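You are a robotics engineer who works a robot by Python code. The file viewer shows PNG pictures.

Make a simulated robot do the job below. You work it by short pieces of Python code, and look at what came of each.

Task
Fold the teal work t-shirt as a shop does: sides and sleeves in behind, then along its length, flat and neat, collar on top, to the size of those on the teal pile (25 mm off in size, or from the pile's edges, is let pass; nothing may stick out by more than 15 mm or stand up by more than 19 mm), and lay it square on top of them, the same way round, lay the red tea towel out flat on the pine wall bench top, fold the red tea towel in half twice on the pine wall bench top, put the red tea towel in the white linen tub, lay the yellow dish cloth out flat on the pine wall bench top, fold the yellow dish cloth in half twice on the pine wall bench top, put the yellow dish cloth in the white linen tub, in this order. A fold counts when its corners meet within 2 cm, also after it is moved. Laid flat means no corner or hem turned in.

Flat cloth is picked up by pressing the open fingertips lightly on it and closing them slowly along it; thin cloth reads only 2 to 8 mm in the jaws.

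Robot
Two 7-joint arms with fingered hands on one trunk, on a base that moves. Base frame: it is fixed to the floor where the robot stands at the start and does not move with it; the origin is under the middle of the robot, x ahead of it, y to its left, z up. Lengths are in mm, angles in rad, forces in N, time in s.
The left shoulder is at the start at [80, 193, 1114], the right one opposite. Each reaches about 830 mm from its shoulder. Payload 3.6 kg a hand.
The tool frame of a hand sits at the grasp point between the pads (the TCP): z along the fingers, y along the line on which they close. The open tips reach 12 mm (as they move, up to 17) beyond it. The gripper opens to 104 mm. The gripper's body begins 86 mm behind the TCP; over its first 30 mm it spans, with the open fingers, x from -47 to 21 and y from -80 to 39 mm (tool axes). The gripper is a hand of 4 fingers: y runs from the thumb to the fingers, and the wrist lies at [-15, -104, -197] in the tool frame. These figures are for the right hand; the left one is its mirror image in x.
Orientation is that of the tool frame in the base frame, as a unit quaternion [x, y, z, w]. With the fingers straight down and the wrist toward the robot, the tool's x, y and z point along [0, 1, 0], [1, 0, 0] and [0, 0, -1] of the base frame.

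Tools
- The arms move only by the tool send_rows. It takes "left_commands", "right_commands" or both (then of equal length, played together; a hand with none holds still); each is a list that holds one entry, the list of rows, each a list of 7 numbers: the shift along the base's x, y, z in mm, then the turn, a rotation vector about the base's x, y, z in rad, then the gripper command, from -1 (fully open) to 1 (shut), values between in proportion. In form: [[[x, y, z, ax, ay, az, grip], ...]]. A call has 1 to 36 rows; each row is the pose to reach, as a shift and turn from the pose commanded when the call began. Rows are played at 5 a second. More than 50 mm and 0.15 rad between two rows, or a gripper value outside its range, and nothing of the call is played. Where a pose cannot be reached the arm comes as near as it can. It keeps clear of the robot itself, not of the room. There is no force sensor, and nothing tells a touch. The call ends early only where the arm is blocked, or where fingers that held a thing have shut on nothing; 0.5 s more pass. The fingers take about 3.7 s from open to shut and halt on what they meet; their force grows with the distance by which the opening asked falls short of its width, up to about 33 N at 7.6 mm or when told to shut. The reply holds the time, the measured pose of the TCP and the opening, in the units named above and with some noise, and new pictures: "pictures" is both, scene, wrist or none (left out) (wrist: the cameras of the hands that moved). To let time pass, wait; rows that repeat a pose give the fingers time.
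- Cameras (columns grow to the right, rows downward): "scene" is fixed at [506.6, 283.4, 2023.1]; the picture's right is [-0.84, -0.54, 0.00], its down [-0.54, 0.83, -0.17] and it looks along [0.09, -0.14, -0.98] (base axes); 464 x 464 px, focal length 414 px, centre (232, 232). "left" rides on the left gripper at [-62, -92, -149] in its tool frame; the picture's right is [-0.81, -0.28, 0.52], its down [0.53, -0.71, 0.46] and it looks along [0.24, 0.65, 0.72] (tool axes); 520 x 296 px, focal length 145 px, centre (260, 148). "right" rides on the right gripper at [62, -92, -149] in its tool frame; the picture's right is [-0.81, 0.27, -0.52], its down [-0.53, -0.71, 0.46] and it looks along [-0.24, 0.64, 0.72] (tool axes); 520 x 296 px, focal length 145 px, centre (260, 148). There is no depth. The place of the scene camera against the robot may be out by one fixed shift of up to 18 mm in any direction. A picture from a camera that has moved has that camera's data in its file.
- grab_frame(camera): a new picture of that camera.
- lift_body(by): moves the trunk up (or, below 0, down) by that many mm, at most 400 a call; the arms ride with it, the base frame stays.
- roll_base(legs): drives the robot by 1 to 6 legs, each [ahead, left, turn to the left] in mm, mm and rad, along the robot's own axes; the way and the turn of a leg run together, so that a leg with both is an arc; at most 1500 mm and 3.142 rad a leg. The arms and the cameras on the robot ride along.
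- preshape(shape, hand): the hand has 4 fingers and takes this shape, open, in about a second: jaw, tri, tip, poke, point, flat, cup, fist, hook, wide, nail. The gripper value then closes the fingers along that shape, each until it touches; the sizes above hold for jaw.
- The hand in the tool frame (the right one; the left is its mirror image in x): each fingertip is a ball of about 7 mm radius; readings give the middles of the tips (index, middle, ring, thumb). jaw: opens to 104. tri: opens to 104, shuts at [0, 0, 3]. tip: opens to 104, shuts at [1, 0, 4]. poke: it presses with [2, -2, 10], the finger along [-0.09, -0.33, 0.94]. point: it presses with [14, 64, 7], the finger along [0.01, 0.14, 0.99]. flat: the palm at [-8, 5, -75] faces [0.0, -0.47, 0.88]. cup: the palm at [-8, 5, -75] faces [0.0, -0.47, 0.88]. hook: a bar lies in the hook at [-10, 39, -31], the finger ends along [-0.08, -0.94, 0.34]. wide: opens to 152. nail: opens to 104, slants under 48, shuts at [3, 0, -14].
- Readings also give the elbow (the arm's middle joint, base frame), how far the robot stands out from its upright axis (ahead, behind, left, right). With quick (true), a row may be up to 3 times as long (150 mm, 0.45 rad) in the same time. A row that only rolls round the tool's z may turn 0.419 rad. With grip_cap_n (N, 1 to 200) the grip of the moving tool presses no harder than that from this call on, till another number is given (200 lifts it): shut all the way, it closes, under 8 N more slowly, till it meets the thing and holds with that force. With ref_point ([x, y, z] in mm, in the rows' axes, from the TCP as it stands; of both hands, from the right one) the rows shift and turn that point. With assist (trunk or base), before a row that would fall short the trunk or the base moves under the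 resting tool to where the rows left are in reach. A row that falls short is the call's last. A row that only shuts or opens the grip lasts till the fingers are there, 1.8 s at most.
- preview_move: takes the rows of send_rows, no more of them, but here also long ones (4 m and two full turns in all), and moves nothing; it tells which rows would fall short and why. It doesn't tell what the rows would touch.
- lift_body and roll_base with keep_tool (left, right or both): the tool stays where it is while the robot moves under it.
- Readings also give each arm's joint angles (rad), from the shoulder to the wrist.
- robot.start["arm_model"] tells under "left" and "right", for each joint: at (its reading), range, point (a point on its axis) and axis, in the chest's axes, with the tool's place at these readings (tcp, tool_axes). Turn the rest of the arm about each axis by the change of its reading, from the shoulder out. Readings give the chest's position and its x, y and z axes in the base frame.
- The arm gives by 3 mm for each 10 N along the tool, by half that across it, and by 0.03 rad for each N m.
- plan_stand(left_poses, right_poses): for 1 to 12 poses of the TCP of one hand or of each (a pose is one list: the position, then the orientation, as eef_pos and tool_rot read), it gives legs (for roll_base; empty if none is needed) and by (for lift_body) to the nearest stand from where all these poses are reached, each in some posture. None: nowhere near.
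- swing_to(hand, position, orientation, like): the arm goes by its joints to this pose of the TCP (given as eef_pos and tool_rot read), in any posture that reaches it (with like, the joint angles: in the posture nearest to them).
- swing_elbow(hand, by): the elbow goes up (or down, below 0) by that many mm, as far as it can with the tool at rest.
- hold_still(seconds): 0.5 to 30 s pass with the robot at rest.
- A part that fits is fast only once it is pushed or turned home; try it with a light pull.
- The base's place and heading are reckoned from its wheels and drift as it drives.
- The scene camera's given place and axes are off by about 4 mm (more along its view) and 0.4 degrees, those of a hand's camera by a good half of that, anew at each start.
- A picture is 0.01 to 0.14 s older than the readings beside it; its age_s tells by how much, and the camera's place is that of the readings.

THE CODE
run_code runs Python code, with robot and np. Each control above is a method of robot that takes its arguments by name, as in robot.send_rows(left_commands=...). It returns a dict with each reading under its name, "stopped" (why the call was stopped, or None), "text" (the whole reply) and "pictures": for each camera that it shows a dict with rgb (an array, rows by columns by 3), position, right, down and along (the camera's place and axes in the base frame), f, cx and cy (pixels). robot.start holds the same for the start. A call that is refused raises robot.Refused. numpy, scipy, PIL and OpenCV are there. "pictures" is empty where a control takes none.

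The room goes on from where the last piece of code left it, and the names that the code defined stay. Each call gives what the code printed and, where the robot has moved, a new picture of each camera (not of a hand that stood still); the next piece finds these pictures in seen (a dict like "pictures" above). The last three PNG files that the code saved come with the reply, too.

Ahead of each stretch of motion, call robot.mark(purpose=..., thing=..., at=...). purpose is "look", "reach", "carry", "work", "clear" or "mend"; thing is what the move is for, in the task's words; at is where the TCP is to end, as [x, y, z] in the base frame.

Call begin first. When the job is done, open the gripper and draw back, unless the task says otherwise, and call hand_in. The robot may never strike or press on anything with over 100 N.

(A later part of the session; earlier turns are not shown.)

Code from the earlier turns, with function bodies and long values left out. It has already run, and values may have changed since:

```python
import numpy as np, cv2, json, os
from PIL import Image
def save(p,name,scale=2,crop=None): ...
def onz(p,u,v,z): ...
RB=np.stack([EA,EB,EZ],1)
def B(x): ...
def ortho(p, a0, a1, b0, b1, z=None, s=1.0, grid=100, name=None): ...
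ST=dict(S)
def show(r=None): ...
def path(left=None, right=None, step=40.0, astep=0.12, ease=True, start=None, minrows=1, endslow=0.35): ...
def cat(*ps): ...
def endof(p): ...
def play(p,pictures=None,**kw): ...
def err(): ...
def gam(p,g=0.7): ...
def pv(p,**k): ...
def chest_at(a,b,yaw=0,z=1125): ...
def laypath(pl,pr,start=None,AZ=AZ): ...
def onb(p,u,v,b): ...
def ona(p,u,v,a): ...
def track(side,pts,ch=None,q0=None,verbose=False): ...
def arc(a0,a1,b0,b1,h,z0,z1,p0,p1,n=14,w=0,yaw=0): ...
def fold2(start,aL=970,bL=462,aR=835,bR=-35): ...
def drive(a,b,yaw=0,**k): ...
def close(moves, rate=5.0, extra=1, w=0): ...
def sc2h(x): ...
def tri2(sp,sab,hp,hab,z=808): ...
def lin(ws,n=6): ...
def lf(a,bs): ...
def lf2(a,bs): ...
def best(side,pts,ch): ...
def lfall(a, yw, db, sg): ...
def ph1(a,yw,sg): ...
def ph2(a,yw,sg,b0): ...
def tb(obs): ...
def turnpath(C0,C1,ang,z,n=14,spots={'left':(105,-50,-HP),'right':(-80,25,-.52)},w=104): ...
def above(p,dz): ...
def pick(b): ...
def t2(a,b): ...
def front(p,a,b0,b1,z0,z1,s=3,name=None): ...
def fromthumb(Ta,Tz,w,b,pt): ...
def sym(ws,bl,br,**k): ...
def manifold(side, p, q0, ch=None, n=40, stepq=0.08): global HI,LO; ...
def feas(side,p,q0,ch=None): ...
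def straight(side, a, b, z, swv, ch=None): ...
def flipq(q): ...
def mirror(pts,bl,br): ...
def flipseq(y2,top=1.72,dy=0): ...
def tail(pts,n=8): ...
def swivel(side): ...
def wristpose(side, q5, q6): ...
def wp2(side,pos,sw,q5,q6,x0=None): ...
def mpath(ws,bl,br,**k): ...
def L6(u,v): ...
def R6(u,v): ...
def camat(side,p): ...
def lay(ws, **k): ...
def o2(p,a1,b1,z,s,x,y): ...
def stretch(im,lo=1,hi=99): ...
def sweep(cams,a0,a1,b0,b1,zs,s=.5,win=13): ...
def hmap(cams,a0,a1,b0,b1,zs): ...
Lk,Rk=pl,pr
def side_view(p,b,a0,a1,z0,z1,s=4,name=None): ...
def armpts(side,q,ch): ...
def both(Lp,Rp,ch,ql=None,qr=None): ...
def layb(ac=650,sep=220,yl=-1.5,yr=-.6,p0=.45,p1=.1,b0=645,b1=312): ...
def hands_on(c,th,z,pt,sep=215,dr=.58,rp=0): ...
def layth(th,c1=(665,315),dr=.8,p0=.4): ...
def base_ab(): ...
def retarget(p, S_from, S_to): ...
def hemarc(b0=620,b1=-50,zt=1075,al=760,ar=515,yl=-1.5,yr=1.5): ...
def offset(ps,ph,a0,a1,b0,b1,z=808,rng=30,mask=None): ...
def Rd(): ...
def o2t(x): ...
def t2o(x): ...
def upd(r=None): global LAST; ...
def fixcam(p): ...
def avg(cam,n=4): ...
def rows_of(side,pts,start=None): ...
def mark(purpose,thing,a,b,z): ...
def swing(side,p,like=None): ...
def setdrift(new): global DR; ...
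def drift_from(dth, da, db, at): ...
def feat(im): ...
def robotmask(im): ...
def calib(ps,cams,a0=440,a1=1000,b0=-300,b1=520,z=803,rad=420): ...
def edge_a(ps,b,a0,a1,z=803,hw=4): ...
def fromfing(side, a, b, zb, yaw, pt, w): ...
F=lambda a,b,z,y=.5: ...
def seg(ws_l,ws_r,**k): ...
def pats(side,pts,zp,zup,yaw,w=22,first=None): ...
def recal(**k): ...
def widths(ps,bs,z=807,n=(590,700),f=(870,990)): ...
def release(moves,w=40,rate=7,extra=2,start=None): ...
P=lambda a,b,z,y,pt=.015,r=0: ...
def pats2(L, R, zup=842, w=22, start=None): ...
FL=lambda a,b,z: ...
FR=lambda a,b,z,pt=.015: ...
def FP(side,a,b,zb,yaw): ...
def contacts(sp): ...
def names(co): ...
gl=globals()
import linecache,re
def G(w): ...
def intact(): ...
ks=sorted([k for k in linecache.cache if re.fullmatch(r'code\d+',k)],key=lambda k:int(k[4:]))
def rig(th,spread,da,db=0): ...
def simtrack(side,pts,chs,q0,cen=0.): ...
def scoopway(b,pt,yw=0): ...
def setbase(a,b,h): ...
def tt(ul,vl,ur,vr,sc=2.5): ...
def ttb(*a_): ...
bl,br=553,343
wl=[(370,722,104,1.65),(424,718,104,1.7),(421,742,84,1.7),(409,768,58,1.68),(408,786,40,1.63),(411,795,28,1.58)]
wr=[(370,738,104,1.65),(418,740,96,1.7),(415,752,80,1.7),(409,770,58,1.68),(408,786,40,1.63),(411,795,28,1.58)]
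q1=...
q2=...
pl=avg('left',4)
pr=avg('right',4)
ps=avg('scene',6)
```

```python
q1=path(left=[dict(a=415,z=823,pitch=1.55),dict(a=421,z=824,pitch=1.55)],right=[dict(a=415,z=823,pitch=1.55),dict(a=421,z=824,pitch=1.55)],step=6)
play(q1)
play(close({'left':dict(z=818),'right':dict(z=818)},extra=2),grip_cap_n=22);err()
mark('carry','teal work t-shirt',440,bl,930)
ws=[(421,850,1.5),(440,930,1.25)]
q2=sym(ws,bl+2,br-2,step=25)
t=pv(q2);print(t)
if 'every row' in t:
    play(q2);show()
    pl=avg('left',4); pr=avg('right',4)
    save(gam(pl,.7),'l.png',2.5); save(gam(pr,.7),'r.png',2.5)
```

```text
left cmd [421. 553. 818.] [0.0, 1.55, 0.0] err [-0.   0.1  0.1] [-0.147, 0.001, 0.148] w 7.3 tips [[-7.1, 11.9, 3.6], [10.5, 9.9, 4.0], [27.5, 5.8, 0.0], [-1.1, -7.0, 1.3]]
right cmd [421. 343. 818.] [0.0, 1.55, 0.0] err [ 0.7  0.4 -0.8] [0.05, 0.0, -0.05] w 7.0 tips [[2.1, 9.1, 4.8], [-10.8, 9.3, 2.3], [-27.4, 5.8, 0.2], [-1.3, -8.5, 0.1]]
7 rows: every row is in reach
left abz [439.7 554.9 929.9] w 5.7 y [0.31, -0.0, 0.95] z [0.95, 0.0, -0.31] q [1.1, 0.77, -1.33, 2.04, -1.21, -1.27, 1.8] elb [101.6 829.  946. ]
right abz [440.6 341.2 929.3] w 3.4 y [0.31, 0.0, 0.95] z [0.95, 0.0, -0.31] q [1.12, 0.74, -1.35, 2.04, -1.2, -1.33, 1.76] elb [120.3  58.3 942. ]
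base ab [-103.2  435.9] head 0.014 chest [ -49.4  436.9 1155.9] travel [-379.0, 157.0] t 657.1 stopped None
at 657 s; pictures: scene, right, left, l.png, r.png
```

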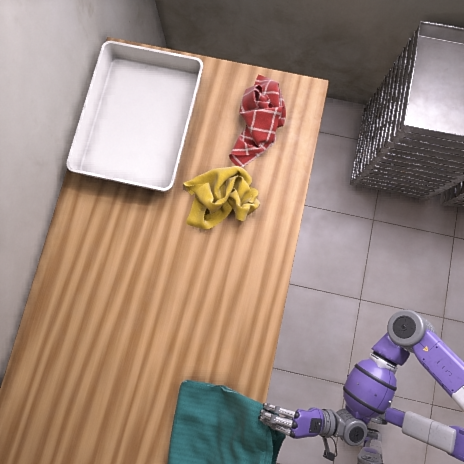

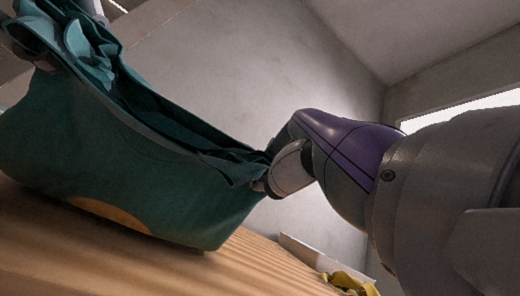

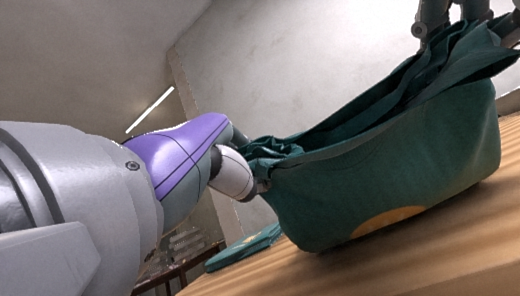

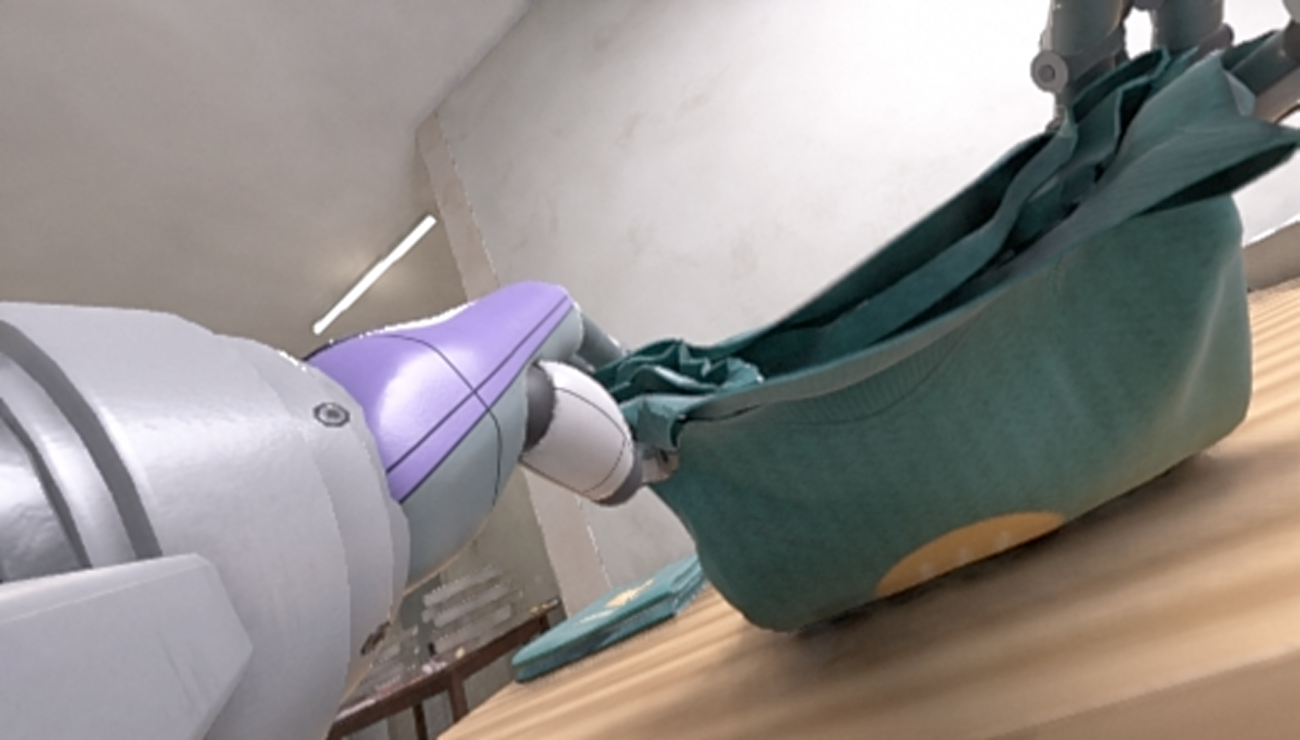

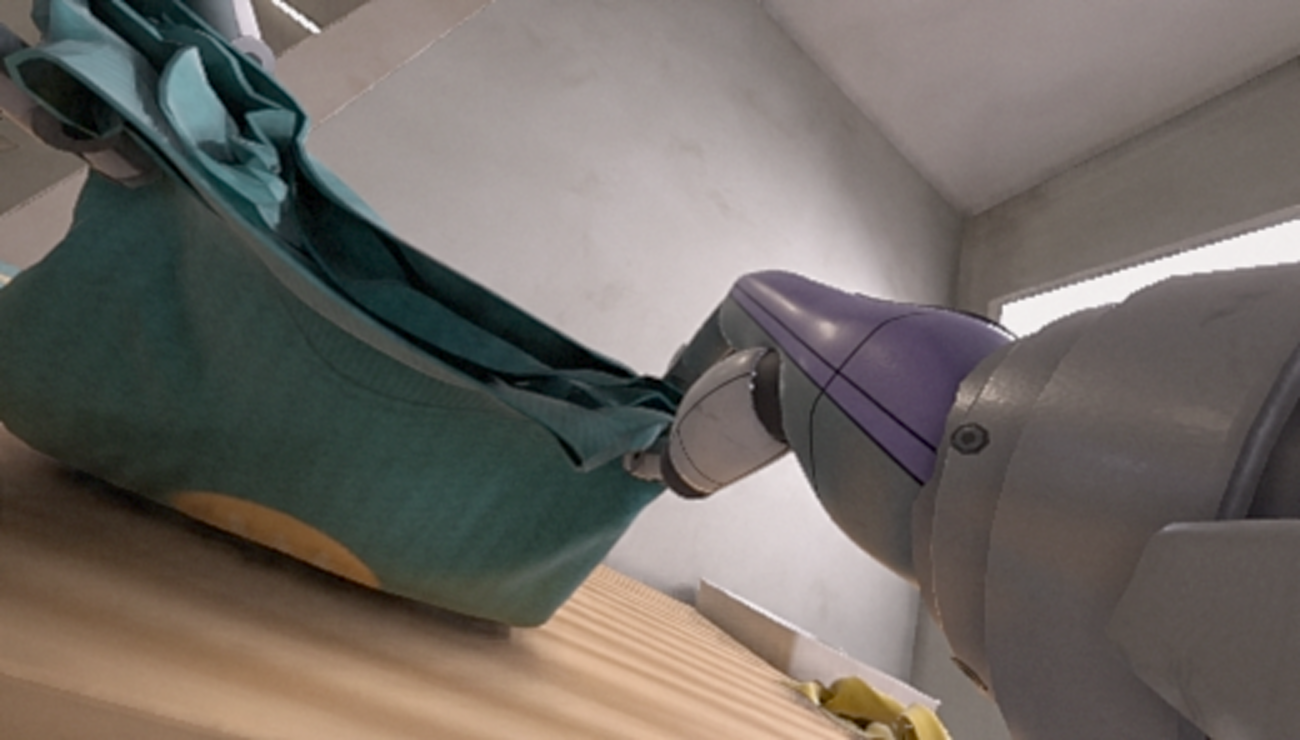

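```python
ws=[(490,1020,.9),(530,1100,.55),(540,1150,.35)]
q2=sym(ws,bl+5,br-5,step=28)
t=pv(q2);print(t)
if 'every row' in t:
    mark('carry','teal work t-shirt',1000,960,860)
    play(q2);show()
    pl=avg('left',4); pr=avg('right',4)
    save(gam(pl,.7),'l.png',2.5); save(gam(pr,.7),'r.png',2.5)
hit=[k for k in ks if any(re.search(r'\blay\(|layb\(|laypath\(',ln) for ln in linecache.cache[k][2])]
print(hit)
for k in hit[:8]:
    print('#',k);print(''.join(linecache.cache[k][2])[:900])
```

```text
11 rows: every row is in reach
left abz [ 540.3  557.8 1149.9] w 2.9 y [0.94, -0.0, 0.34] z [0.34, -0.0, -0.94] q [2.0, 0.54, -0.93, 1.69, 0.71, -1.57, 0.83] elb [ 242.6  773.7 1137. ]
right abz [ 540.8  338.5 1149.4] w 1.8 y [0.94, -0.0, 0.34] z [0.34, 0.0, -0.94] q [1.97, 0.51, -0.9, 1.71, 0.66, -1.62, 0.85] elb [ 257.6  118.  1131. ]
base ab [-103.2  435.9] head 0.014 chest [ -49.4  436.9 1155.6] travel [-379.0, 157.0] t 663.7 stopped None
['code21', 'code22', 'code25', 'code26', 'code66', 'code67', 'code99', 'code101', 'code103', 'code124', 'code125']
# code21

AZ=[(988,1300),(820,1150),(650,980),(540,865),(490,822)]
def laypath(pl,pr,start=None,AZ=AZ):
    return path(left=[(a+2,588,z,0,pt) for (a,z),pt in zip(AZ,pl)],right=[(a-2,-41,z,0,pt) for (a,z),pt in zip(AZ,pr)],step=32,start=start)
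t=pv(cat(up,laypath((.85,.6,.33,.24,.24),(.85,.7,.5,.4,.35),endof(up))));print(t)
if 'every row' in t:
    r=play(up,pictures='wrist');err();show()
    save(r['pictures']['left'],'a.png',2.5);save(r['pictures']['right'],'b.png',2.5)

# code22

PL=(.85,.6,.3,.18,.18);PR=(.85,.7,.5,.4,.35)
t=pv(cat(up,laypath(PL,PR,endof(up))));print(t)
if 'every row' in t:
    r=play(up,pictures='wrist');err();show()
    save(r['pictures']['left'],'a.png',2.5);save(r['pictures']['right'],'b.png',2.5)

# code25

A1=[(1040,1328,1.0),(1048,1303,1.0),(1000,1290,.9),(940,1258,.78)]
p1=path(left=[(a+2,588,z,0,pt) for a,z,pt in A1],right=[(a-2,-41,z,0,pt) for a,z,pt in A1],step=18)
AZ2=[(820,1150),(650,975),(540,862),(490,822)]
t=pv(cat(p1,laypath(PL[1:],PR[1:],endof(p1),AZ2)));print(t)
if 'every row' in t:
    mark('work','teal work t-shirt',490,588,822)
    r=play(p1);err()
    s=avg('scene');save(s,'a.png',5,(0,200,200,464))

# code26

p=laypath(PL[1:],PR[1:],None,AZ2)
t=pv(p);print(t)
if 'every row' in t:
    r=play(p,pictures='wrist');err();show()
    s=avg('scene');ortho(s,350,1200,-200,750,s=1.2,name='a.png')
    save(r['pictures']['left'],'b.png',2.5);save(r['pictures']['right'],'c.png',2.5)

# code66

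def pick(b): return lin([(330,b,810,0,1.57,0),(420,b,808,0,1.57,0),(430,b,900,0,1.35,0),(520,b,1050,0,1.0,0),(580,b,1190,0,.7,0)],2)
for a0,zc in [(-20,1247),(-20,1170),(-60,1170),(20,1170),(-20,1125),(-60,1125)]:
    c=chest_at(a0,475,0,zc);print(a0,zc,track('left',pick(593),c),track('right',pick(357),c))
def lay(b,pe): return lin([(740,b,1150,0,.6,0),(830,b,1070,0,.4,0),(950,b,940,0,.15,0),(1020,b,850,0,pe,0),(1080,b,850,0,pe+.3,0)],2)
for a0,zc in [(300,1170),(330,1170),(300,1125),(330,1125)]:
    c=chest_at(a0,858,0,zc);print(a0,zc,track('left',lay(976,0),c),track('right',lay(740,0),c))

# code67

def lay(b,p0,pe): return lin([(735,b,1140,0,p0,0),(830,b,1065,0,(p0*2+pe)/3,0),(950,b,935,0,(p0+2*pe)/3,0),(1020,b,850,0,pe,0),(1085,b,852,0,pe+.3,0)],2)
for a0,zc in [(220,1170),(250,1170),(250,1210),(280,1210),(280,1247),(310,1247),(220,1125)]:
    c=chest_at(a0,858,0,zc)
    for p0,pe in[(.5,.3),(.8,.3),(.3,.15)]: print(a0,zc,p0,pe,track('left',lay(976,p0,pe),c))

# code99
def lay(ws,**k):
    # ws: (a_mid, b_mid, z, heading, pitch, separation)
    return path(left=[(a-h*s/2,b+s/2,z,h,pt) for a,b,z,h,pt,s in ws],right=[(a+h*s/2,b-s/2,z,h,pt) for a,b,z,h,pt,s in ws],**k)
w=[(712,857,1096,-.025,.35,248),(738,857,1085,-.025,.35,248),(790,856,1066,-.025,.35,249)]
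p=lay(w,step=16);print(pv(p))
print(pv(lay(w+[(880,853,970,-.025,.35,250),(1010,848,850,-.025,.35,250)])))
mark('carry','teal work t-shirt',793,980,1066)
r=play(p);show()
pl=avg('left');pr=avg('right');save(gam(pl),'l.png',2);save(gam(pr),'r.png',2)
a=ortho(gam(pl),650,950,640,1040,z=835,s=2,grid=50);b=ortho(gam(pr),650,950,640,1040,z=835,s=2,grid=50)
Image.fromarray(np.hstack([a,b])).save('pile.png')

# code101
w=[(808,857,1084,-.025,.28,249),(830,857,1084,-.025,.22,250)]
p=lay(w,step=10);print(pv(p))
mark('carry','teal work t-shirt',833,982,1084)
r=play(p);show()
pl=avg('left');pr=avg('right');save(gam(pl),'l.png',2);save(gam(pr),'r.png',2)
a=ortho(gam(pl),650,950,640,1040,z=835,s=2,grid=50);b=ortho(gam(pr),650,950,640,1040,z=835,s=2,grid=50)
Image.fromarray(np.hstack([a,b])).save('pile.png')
at 664 s; pictures: scene, right, left, l.png, r.png
```

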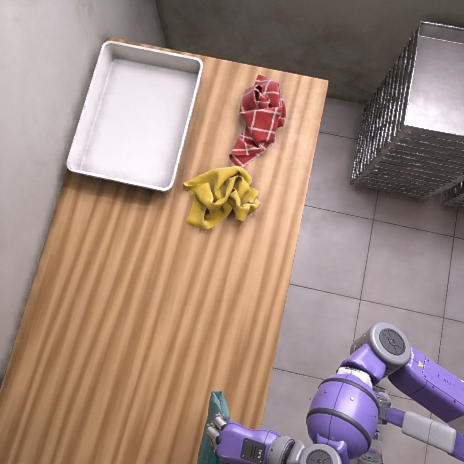

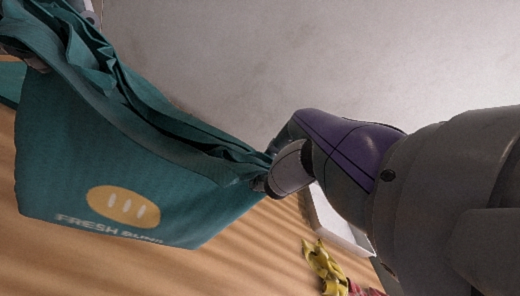

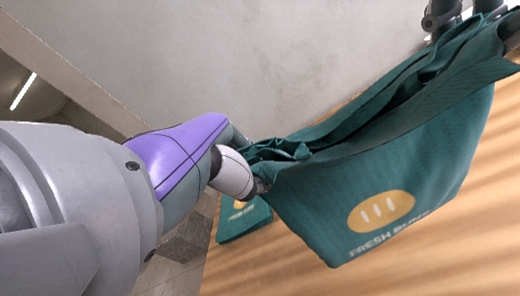

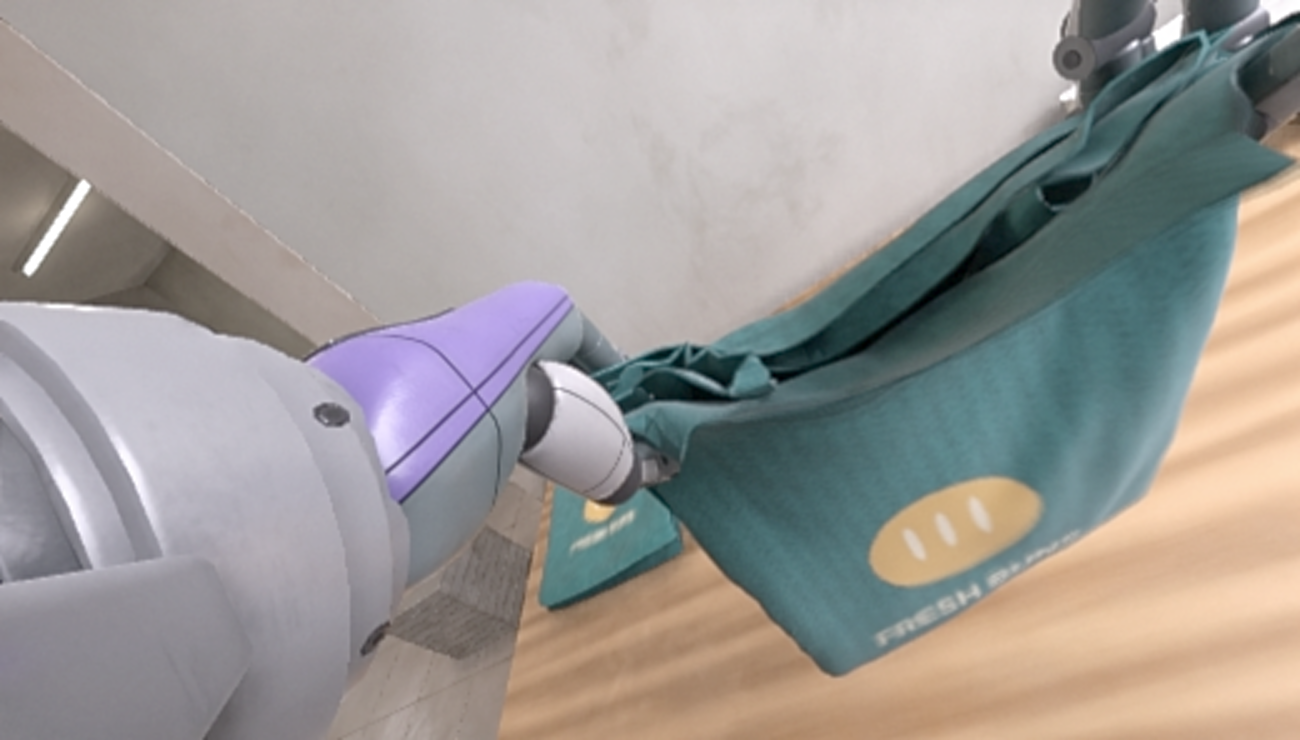

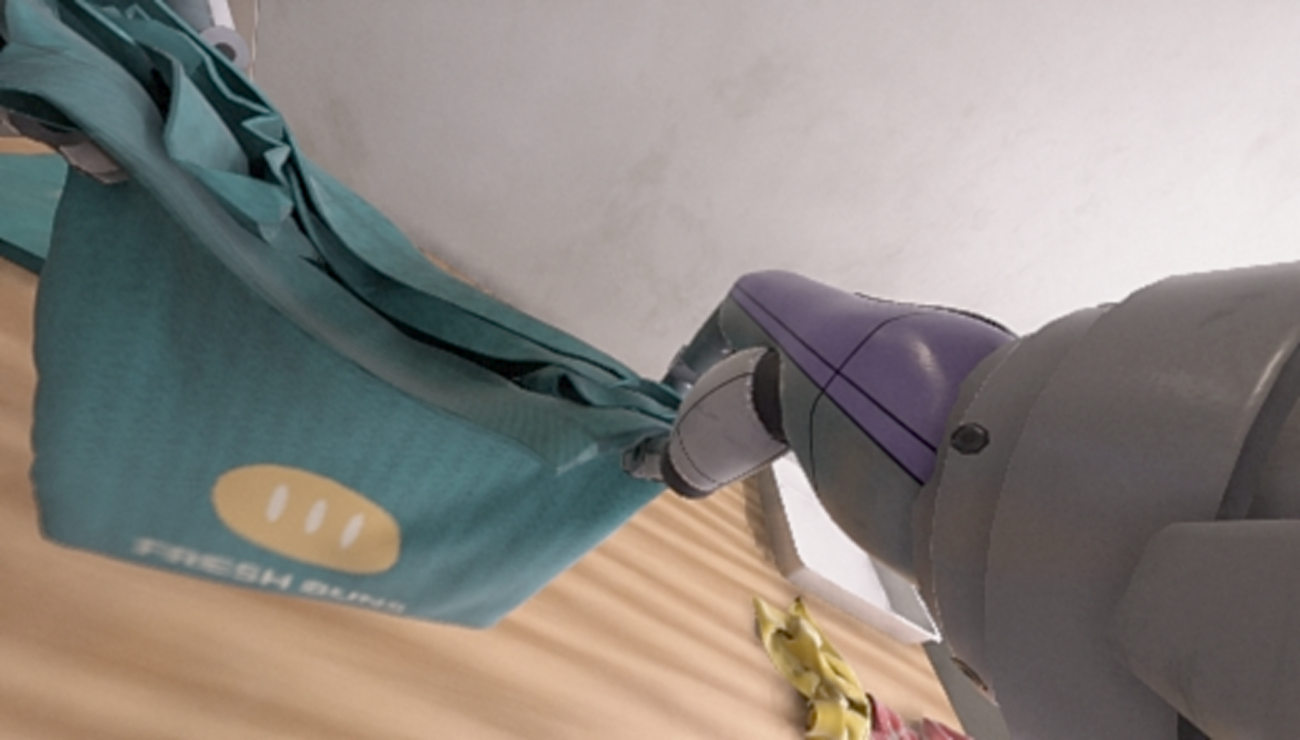

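```python
for nm,a_ in dict(lc=(835,676,42,538),rc=(1145,497,487,629),logo=(945,530,314,516),ltip=(680,462,0,92),rtip=(1297,162,558,473)).items(): print(nm,ttb(*a_))
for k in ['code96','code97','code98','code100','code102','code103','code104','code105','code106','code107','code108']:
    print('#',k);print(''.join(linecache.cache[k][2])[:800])
```

```text
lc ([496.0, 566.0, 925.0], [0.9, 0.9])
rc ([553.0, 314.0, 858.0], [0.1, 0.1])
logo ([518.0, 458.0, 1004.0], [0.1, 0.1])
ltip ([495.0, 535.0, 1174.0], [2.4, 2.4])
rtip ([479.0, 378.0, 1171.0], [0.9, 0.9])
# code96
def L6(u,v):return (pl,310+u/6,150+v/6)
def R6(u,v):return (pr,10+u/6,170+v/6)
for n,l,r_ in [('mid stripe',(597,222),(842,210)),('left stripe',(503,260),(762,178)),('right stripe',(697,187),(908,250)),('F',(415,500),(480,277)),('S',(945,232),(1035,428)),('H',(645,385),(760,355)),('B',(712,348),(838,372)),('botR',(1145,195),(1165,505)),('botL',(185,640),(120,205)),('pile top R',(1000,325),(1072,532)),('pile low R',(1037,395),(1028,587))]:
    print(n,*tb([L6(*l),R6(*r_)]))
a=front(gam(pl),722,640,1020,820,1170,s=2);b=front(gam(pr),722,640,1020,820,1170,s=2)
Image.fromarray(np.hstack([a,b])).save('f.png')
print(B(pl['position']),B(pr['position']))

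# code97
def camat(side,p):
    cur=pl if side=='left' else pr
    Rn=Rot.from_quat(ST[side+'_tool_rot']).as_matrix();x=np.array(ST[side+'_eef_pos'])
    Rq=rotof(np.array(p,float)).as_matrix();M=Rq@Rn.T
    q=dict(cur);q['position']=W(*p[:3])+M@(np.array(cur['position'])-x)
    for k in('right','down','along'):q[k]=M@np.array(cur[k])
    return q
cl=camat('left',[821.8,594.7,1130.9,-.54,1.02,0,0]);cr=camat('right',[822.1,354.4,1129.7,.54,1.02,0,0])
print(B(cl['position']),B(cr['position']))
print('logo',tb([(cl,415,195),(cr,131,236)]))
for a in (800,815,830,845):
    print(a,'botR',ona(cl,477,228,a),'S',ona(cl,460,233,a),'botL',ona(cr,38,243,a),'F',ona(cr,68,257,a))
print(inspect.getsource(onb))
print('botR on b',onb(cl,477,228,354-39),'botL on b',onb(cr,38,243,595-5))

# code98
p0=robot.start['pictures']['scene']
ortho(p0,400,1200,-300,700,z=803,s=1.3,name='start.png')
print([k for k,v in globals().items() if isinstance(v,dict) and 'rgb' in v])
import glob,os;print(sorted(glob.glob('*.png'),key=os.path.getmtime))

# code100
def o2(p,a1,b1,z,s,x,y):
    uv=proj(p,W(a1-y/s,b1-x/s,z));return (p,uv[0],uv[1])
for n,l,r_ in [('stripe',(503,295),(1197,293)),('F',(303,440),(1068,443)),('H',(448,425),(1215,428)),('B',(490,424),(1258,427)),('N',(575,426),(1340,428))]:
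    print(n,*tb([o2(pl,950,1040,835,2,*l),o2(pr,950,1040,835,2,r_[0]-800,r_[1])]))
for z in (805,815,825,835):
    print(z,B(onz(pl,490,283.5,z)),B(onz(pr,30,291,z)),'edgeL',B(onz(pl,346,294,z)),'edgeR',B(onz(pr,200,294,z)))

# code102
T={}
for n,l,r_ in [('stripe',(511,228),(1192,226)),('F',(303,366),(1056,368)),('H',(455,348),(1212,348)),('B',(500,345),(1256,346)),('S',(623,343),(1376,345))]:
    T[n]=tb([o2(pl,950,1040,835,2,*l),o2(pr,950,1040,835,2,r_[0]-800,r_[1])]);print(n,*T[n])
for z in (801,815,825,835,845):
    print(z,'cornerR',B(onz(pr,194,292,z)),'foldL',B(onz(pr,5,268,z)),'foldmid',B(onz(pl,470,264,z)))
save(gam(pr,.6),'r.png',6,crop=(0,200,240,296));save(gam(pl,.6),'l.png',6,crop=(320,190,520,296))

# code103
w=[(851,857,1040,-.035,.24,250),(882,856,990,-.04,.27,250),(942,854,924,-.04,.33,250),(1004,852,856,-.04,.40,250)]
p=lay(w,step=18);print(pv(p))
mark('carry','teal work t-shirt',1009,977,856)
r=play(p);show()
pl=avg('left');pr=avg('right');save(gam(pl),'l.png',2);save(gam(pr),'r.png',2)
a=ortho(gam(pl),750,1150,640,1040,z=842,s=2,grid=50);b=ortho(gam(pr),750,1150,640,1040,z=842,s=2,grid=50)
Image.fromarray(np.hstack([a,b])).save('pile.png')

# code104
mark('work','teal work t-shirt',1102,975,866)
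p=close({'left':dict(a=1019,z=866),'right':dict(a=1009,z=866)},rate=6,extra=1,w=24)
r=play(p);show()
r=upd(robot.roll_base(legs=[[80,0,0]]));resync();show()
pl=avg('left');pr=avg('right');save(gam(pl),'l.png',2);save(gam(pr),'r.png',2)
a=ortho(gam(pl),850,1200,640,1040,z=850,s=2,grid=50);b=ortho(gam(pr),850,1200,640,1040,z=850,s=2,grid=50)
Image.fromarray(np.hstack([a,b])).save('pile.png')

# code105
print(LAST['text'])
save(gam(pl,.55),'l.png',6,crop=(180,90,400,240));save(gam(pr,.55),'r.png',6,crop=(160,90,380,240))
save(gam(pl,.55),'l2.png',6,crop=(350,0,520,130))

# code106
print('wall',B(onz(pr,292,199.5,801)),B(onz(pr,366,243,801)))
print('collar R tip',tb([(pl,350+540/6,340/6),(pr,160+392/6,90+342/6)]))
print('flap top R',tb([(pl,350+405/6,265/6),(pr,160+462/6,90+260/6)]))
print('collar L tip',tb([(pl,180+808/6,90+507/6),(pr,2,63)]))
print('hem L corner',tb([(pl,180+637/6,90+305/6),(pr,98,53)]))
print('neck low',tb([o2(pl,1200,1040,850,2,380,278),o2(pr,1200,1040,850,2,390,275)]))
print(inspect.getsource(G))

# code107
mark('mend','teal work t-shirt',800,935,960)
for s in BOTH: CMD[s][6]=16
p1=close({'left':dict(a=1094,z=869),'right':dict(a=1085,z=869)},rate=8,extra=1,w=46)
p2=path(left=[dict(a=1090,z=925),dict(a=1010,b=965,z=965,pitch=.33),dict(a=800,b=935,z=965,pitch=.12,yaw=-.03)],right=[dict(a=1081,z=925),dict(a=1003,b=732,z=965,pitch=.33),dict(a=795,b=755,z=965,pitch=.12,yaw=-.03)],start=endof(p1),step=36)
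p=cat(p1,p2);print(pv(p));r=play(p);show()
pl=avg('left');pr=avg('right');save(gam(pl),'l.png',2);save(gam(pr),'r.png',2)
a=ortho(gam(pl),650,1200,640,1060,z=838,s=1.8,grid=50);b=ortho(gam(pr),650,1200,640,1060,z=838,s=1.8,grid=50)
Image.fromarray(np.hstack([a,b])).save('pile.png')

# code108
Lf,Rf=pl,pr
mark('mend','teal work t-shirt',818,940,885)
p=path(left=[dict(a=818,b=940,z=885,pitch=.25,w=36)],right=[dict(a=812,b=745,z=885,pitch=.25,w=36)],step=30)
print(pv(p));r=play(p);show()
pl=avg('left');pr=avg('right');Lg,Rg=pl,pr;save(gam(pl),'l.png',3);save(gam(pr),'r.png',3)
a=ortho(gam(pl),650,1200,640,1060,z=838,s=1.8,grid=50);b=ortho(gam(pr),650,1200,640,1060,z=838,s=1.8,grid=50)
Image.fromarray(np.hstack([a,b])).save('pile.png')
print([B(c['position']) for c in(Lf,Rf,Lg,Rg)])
at 664 s; pictures: none, as the robot has not moved
```

```python
qL,qR=np.array(ST['left_joint angles']),np.array(ST['right_joint angles'])
def laypts(b,p0,pe): return [(700,b,1150,0,p0,0),(712,b,1096,0,p0,0),(770,b,1088,0,p0*.8,0),(820,b,1080,0,.22,0),(875,b,990,0,.27,0),(935,b,924,0,.33,0),(1000,b,858,0,.4,0),(1050,b,866,0,(pe+.4)/2,0),(1095,b,868,0,pe,0),(1090,b,925,0,pe,0)]
for ba in (190,230,270,290):
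  for cz in (1156,1190,1230):
    for p0 in (.35,.6):
        print(ba,cz,p0,track('left',np.array(laypts(964,p0,.5),float),chest_at(ba,854,0,cz),qL)[:2],track('right',np.array(laypts(744,p0,.5),float),chest_at(ba,854,0,cz),qR)[:2])
```

```text
190 1156 0.35 (158.6, (0.04, 9, 4)) (187.4, (0.0, 9, 3))
190 1156 0.6 (145.2, (0.01, 7, 4)) (120.2, (0.02, 7, 4))
190 1190 0.35 (187.7, (0.0, 9, 4)) (122.5, (0.0, 9, 3))
190 1190 0.6 (167.2, (0.09, 8, 4)) (189.6, (0.08, 0, 4))
190 1230 0.35 (114.9, (0.16, 9, 4)) (161.9, (0.05, 8, 4))
190 1230 0.6 (147.6, (0.0, 7, 4)) (159.9, (0.0, 8, 4))
230 1156 0.35 (41.8, (0.1, 1, 4)) (42.2, (0.0, 8, 4))
230 1156 0.6 (45.0, (0.0, 0, 4)) (37.9, (0.0, 0, 4))
230 1190 0.35 (67.8, (0.0, 9, 4)) (107.7, (0.03, 7, 4))
230 1190 0.6 (145.9, (0.0, 0, 4)) (66.5, (0.0, 0, 4))
230 1230 0.35 (177.7, (0.09, 0, 4)) (270.7, (0.0, 8, 3))
230 1230 0.6 (123.8, (0.0, 0, 4)) (158.0, (0.0, 0, 4))
270 1156 0.35 (10.5, (0.0, 1, 4)) (10.8, (0.0, 1, 4))
270 1156 0.6 (84.6, (0.0, 0, 4)) (85.0, (0.0, 0, 4))
270 1190 0.35 (1015.5, (0.0, 0, 4)) (1054.0, (0.0, 0, 4))
270 1190 0.6 (1015.1, (0.0, 0, 4)) (665.5, (0.0, 0, 4))
270 1230 0.35 (30.7, (0.0, 0, 4)) (30.1, (0.0, 0, 4))
270 1230 0.6 (86.3, (0.0, 0, 4)) (86.6, (0.0, 0, 4))
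290 1156 0.35 (36.0, (0.0, 0, 4)) (36.3, (0.0, 0, 4))
290 1156 0.6 (114.0, (0.0, 0, 4)) (114.4, (0.0, 0, 4))
290 1190 0.35 (47.7, (0.0, 0, 4)) (48.1, (0.0, 0, 4))
290 1190 0.6 (120.4, (0.0, 0, 4)) (120.9, (0.0, 0, 4))
290 1230 0.35 (49.8, (0.0, 0, 4)) (50.1, (0.0, 0, 4))
290 1230 0.6 (117.7, (0.0, 0, 4)) (118.1, (0.0, 0, 4))
at 664 s; pictures: none, as the robot has not moved
```

```python
pts=np.array([(770,964,1105,0,.3,0)]+laypts(964,.3,.55)[3:],float)
print(track('left',pts,chest_at(280,854,0,1156),qL))
q2=path(left=[(385,553,1125,.014,.3)],right=[(388,333,1125,.014,.3)],step=28)
t=pv(q2);print(t)
if 'every row' in t and intact():
    play(q2)
    drive(130,848,0);show()
    pl=avg('left',4); pr=avg('right',4)
    save(gam(pl,.7),'l.png',2.5); save(gam(pr,.7),'r.png',2.5)
    Image.fromarray(np.hstack([ortho(gam(c,.7),400,900,640,1080,z=801,s=1.6,grid=50) for c in(pl,pr)])).save('o.png')
```

```text
(0.0, (0.18, 0, 4), [2.17, 0.81, -1.21, 2.33, 0.96, -1.73, 1.36], [1.61, 0.25, -0.92, 0.97, 0.11, -0.71, 0.86])
8 rows: every row is in reach
left abz [ 618.2  954.1 1124.7] w 2.3 y [0.95, -0.0, 0.3] z [0.3, -0.0, -0.95] q [2.08, 0.74, -1.02, 2.29, 0.94, -1.84, 1.26] elb [ 446.7 1232.1 1159. ]
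right abz [ 617.2  733.7 1125.5] w 1.8 y [0.95, -0.0, 0.3] z [0.3, -0.0, -0.95] q [2.06, 0.74, -0.99, 2.29, 0.93, -1.86, 1.24] elb [ 445.5  461.2 1154. ]
base ab [124.9 848.7] head 0.001 chest [ 181.5  846.5 1155.8] travel [-379.0, 157.0] t 671.5 stopped None
at 672 s; pictures: scene, right, left, l.png, r.png, o.png
```

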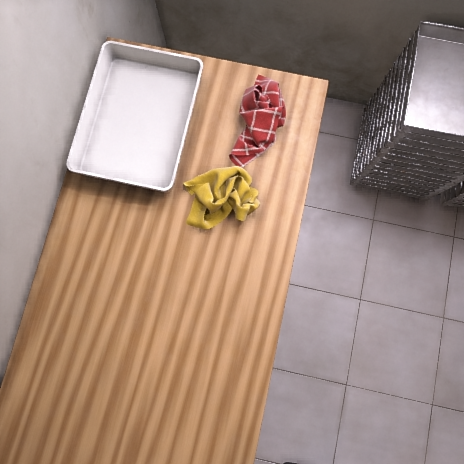

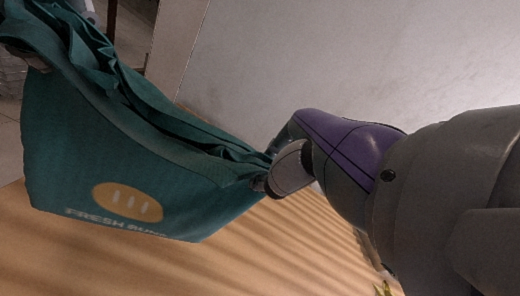

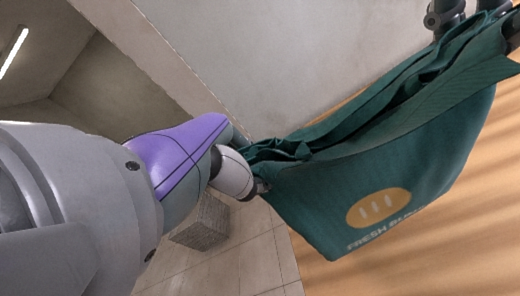

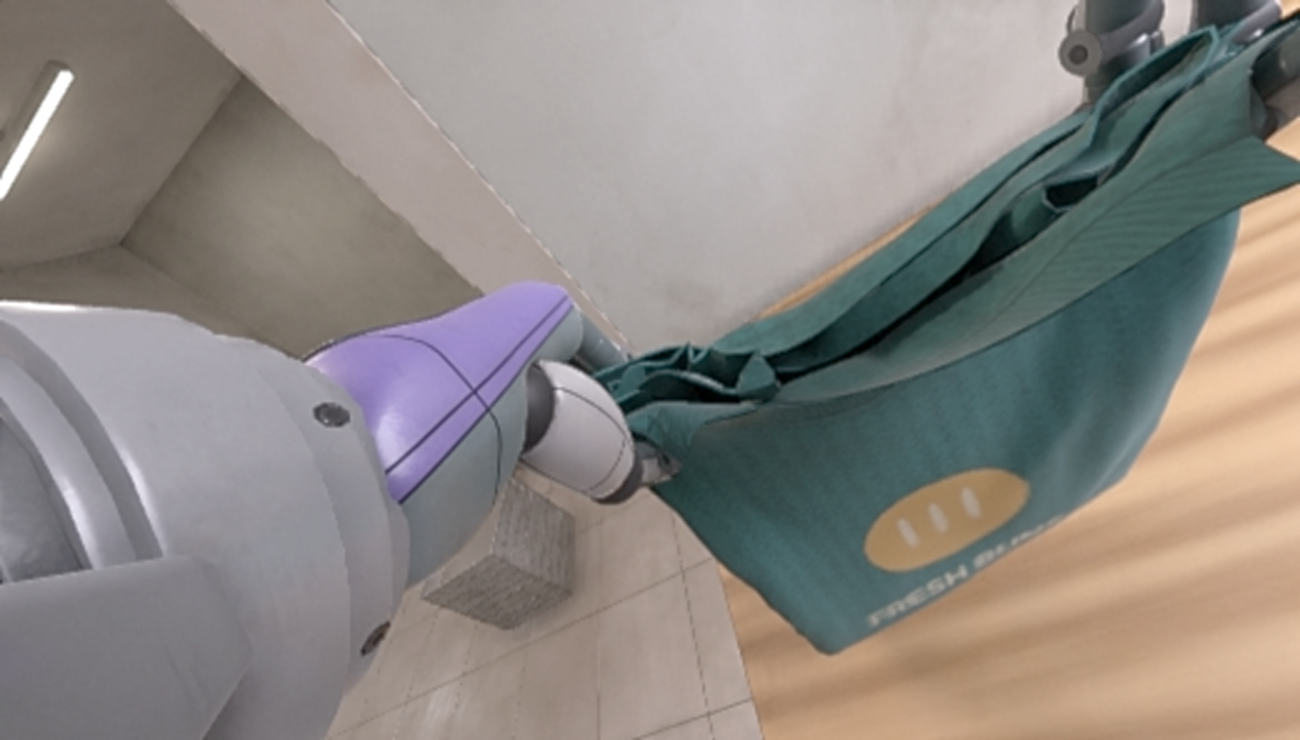

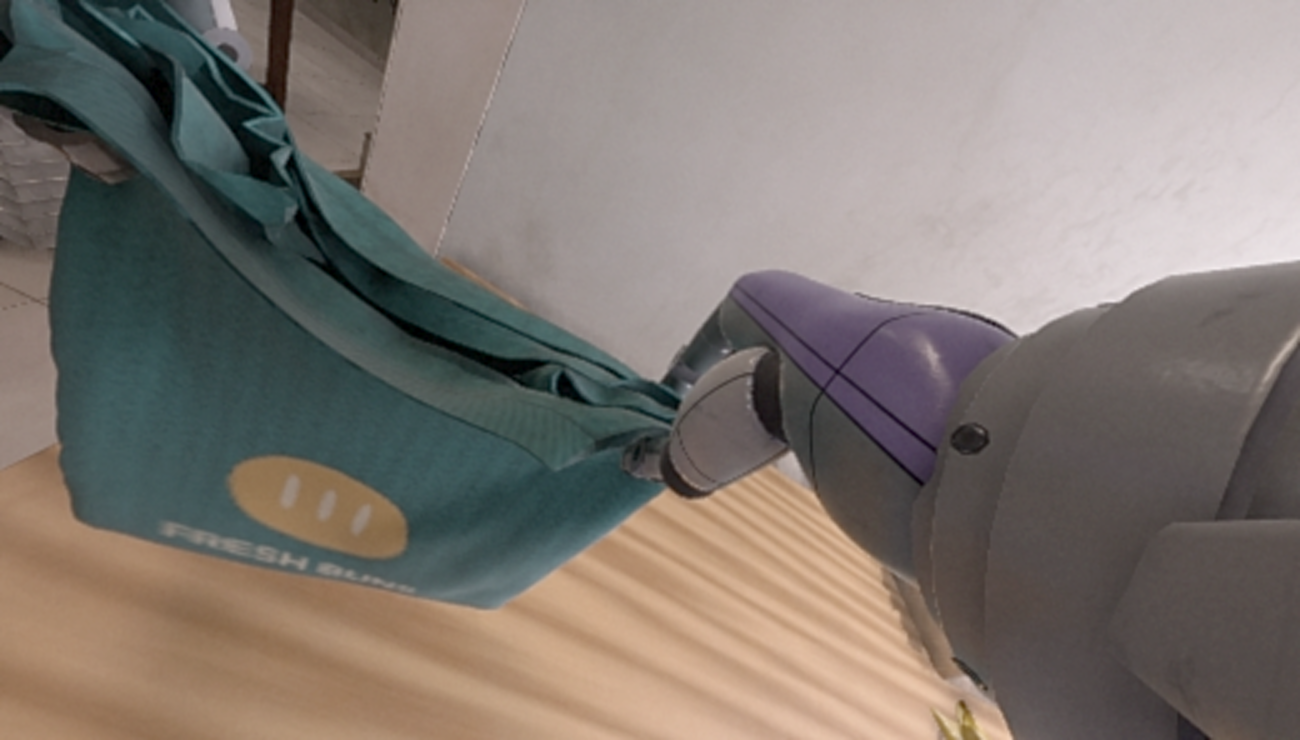

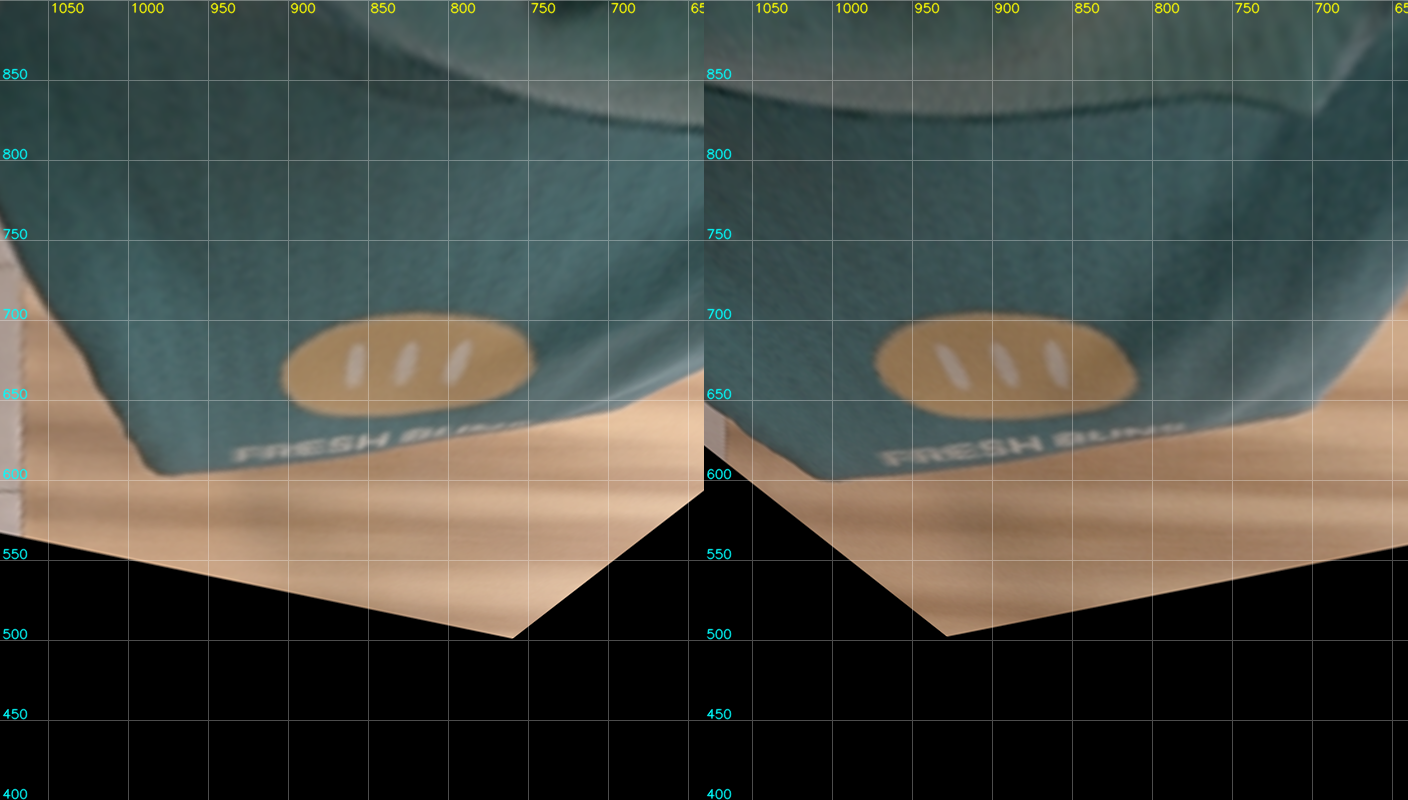

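```python
pics={k:v for k,v in gl.items() if isinstance(v,dict) and 'rgb' in v}
for k,v in pics.items(): print(k,B(v['position']).round(),(RB.T@v['along']).round(2))
print('bench end',[B(onz(pl,u/2.5,v/2.5,801)).round().tolist() for u,v in[(722,572),(745,680),(762,738)]],[B(onz(pr,u/2.5,v/2.5,801)).round().tolist() for u,v in[(2,468),(55,445)]])
print('wall',[B(onz(pl,u/2.5,v/2.5,801)).round().tolist() for u,v in[(770,310),(915,215)]],[B(onz(pr,u/2.5,v/2.5,801)).round().tolist() for u,v in[(445,258),(505,295)]])
for nm,a_ in dict(F=(878,617,178,530),H=(962,574,293,563),logo=(938,518,326,506)).items(): print(nm,ttb(*a_))
```

```text
c [166. 399. 725.] [ 0.8 -0.2  0.6]
L1 [ 519.  562. 1205.] [ 0.7  0.2 -0.7]
R1 [ 541.  273. 1272.] [ 0.6 -0.2 -0.7]
L3 [ 812.  523. 1075.] [ 0.8  0.2 -0.5]
R3 [ 808.   21. 1076.] [ 0.8 -0.2 -0.5]
s4 [ 574.   86. 2023.] [ 0.  -0.2 -1. ]
L4 [ 832.  525. 1373.] [1.  0.2 0. ]
R4 [ 828.   19. 1374.] [ 1.  -0.2  0. ]
L5 [ 582.  577. 1139.] [ 0.7  0.2 -0.7]
R5 [ 558.    5. 1074.] [ 0.8 -0.2 -0.5]
s5 [ 574.   86. 2023.] [ 0.  -0.2 -1. ]
L7 [ 528.  579. 1075.] [ 0.8  0.2 -0.5]
R7 [ 547.  -50. 1076.] [ 0.8 -0.2 -0.5]
s7 [ 574.   86. 2023.] [ 0.  -0.2 -1. ]
L8 [ 607.  470. 1094.] [ 0.7  0.  -0.7]
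s8 [ 574.   86. 2023.] [ 0.  -0.2 -1. ]
L9 [689.  75. 963.] [ 0.2 -0.7 -0.7]
R9 [ 443. -111.  963.] [ 0.2  0.7 -0.7]
s9 [ 574.   86. 2023.] [ 0.  -0.2 -1. ]
La [ 656.  737. 1098.] [ 0.4 -0.6 -0.7]
Ra [ 436.  488. 1099.] [ 0.4  0.6 -0.7]
Lb [492. 516. 967.] [ 0.7  0.2 -0.7]
Rb [425. 304. 965.] [ 0.3  0.6 -0.7]
Lc [ 116.  805. 1012.] [ 0.9  0.2 -0.5]
Ld [ 325.  531. 1033.] [0.9 0.2 0.2]
Le [ 486.  597. 1056.] [ 0.8 -0.1  0.5]
Re [ 488.  351. 1056.] [0.8 0.1 0.5]
ps [ 574.   86. 2023.] [ 0.  -0.2 -1. ]
pl [ 485.  893. 1239.] [ 0.8  0.2 -0.5]
pr [ 485.  795. 1240.] [ 0.8 -0.2 -0.5]
cl [ 637.  631. 1129.] [ 0.9 -0.3  0.2]
cr [ 640.  313. 1128.] [0.9 0.3 0.2]
Lf [ 688.  876. 1101.] [ 0.7  0.2 -0.6]
Rf [ 687.  819. 1102.] [ 0.7 -0.3 -0.6]
Lg [ 689.  880. 1005.] [ 0.8  0.2 -0.5]
Rg [ 687.  809. 1006.] [ 0.8 -0.3 -0.5]
Lh [702. 881. 985.] [ 0.8  0.2 -0.6]
Rh [701. 810. 986.] [ 0.8 -0.3 -0.6]
Li [ 853.  881. 1097.] [ 0.7  0.2 -0.7]
Ri [ 855.  798. 1098.] [ 0.7 -0.3 -0.7]
Lj [ 862.  880. 1093.] [ 0.7  0.2 -0.7]
Rj [ 862.  798. 1093.] [ 0.7 -0.3 -0.7]
Lk [ 687.  899. 1092.] [ 0.7  0.2 -0.7]
Rk [ 687.  778. 1092.] [ 0.7 -0.3 -0.7]
Ll [ 689.  899. 1093.] [ 0.7  0.2 -0.7]
Rl [ 687.  778. 1092.] [ 0.7 -0.3 -0.7]
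Lm [ 772. 1189.  960.] [ 0.2 -0.9 -0.2]
Ln [ 687.  900. 1091.] [ 0.7  0.2 -0.7]
Rn [ 687.  778. 1092.] [ 0.7 -0.3 -0.7]
ps0 [ 574.   86. 2023.] [ 0.  -0.2 -1. ]
bench end [[713.0, 1062.0, 801.0], [608.0, 1069.0, 801.0], [566.0, 1067.0, 801.0]] [[613.0, 1068.0, 801.0], [637.0, 1066.0, 801.0]]
wall [[1150.0, 805.0, 801.0], [1154.0, 497.0, 801.0]] [[1146.0, 1059.0, 801.0], [1150.0, 933.0, 801.0]]
F ([581.0, 916.0, 917.0], [0.7, 0.7])
H ([585.0, 856.0, 920.0], [1.0, 1.0])
logo ([596.0, 853.0, 978.0], [0.3, 0.3])
at 672 s; pictures: none, as the robot has not moved
```

```python
c0=camat('left',[965.,860.4,944.4,.45,.1,0,0])
f=lambda pts,z:[B(onz(c0,u/2,v/2,z)).round().tolist()[:2] for u,v in pts]
print('bench end',f([(461,408),(432,500),(405,590)],801))
print('wall',f([(510,277),(760,213),(1038,140)],801))
print('pile left',f([(470,420),(456,500),(440,590)],839),'right',f([(764,298),(812,430),(866,585)],839),'tips',f([(539,312),(670,285)],839))
for nm in('Lk','Ln','Lf'):
    pass
Image.fromarray(np.hstack([ortho(gam(c,.7),600,1200,640,1120,z=801,s=1.3,grid=50) for c in(Lk,Rk)])).save('o.png')
```

```text
bench end [[965.0, 1049.0], [865.0, 1058.0], [790.0, 1063.0]]
wall [[1169.0, 1012.0], [1160.0, 696.0], [1158.0, 538.0]]
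pile left [[944.0, 992.0], [874.0, 987.0], [814.0, 982.0]] right [[1039.0, 722.0], [947.0, 722.0], [880.0, 723.0]] tips [[1065.0, 922.0], [1067.0, 783.0]]
at 672 s; pictures: o.png
```

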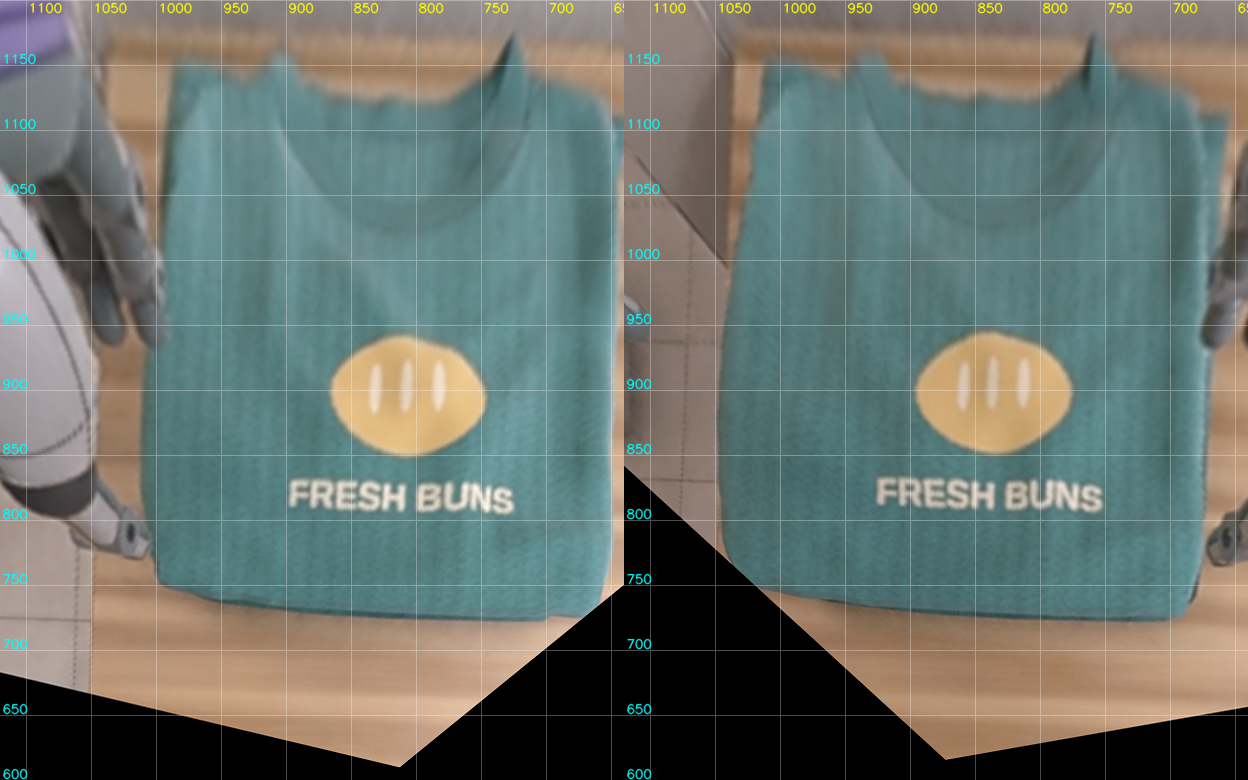

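```python
q2=path(left=[dict(z=1101,pitch=.28)],right=[dict(z=1102,pitch=.28)],step=20)
t=pv(q2);print(t)
if 'every row' in t and intact():
    play(q2)
    drive(274,863,0);show()
    pl=avg('left',4); pr=avg('right',4)
    save(gam(pl,.7),'l.png',2.5); save(gam(pr,.7),'r.png',2.5)
    Image.fromarray(np.hstack([ortho(gam(c,.7),600,950,660,1100,z=835,s=1.8,grid=50) for c in(pl,pr)])).save('o.png')
```

```text
3 rows: every row is in reach
left abz [ 771.9  965.7 1100.1] w 2.3 y [0.96, -0.0, 0.28] z [0.28, -0.01, -0.96] q [2.08, 0.78, -1.11, 2.31, 0.93, -1.78, 1.31] elb [ 593.9 1252.2 1158. ]
right abz [ 770.1  745.8 1101.4] w 1.8 y [0.96, -0.01, 0.27] z [0.27, -0.0, -0.96] q [2.06, 0.78, -1.08, 2.31, 0.93, -1.8, 1.29] elb [ 590.   465.3 1153. ]
base ab [277.8 856.1] head -0.007 chest [ 334.7  859.8 1156.5] travel [-380.0, 156.0] t 674.9 stopped None
at 675 s; pictures: scene, right, left, l.png, r.png, o.png
```

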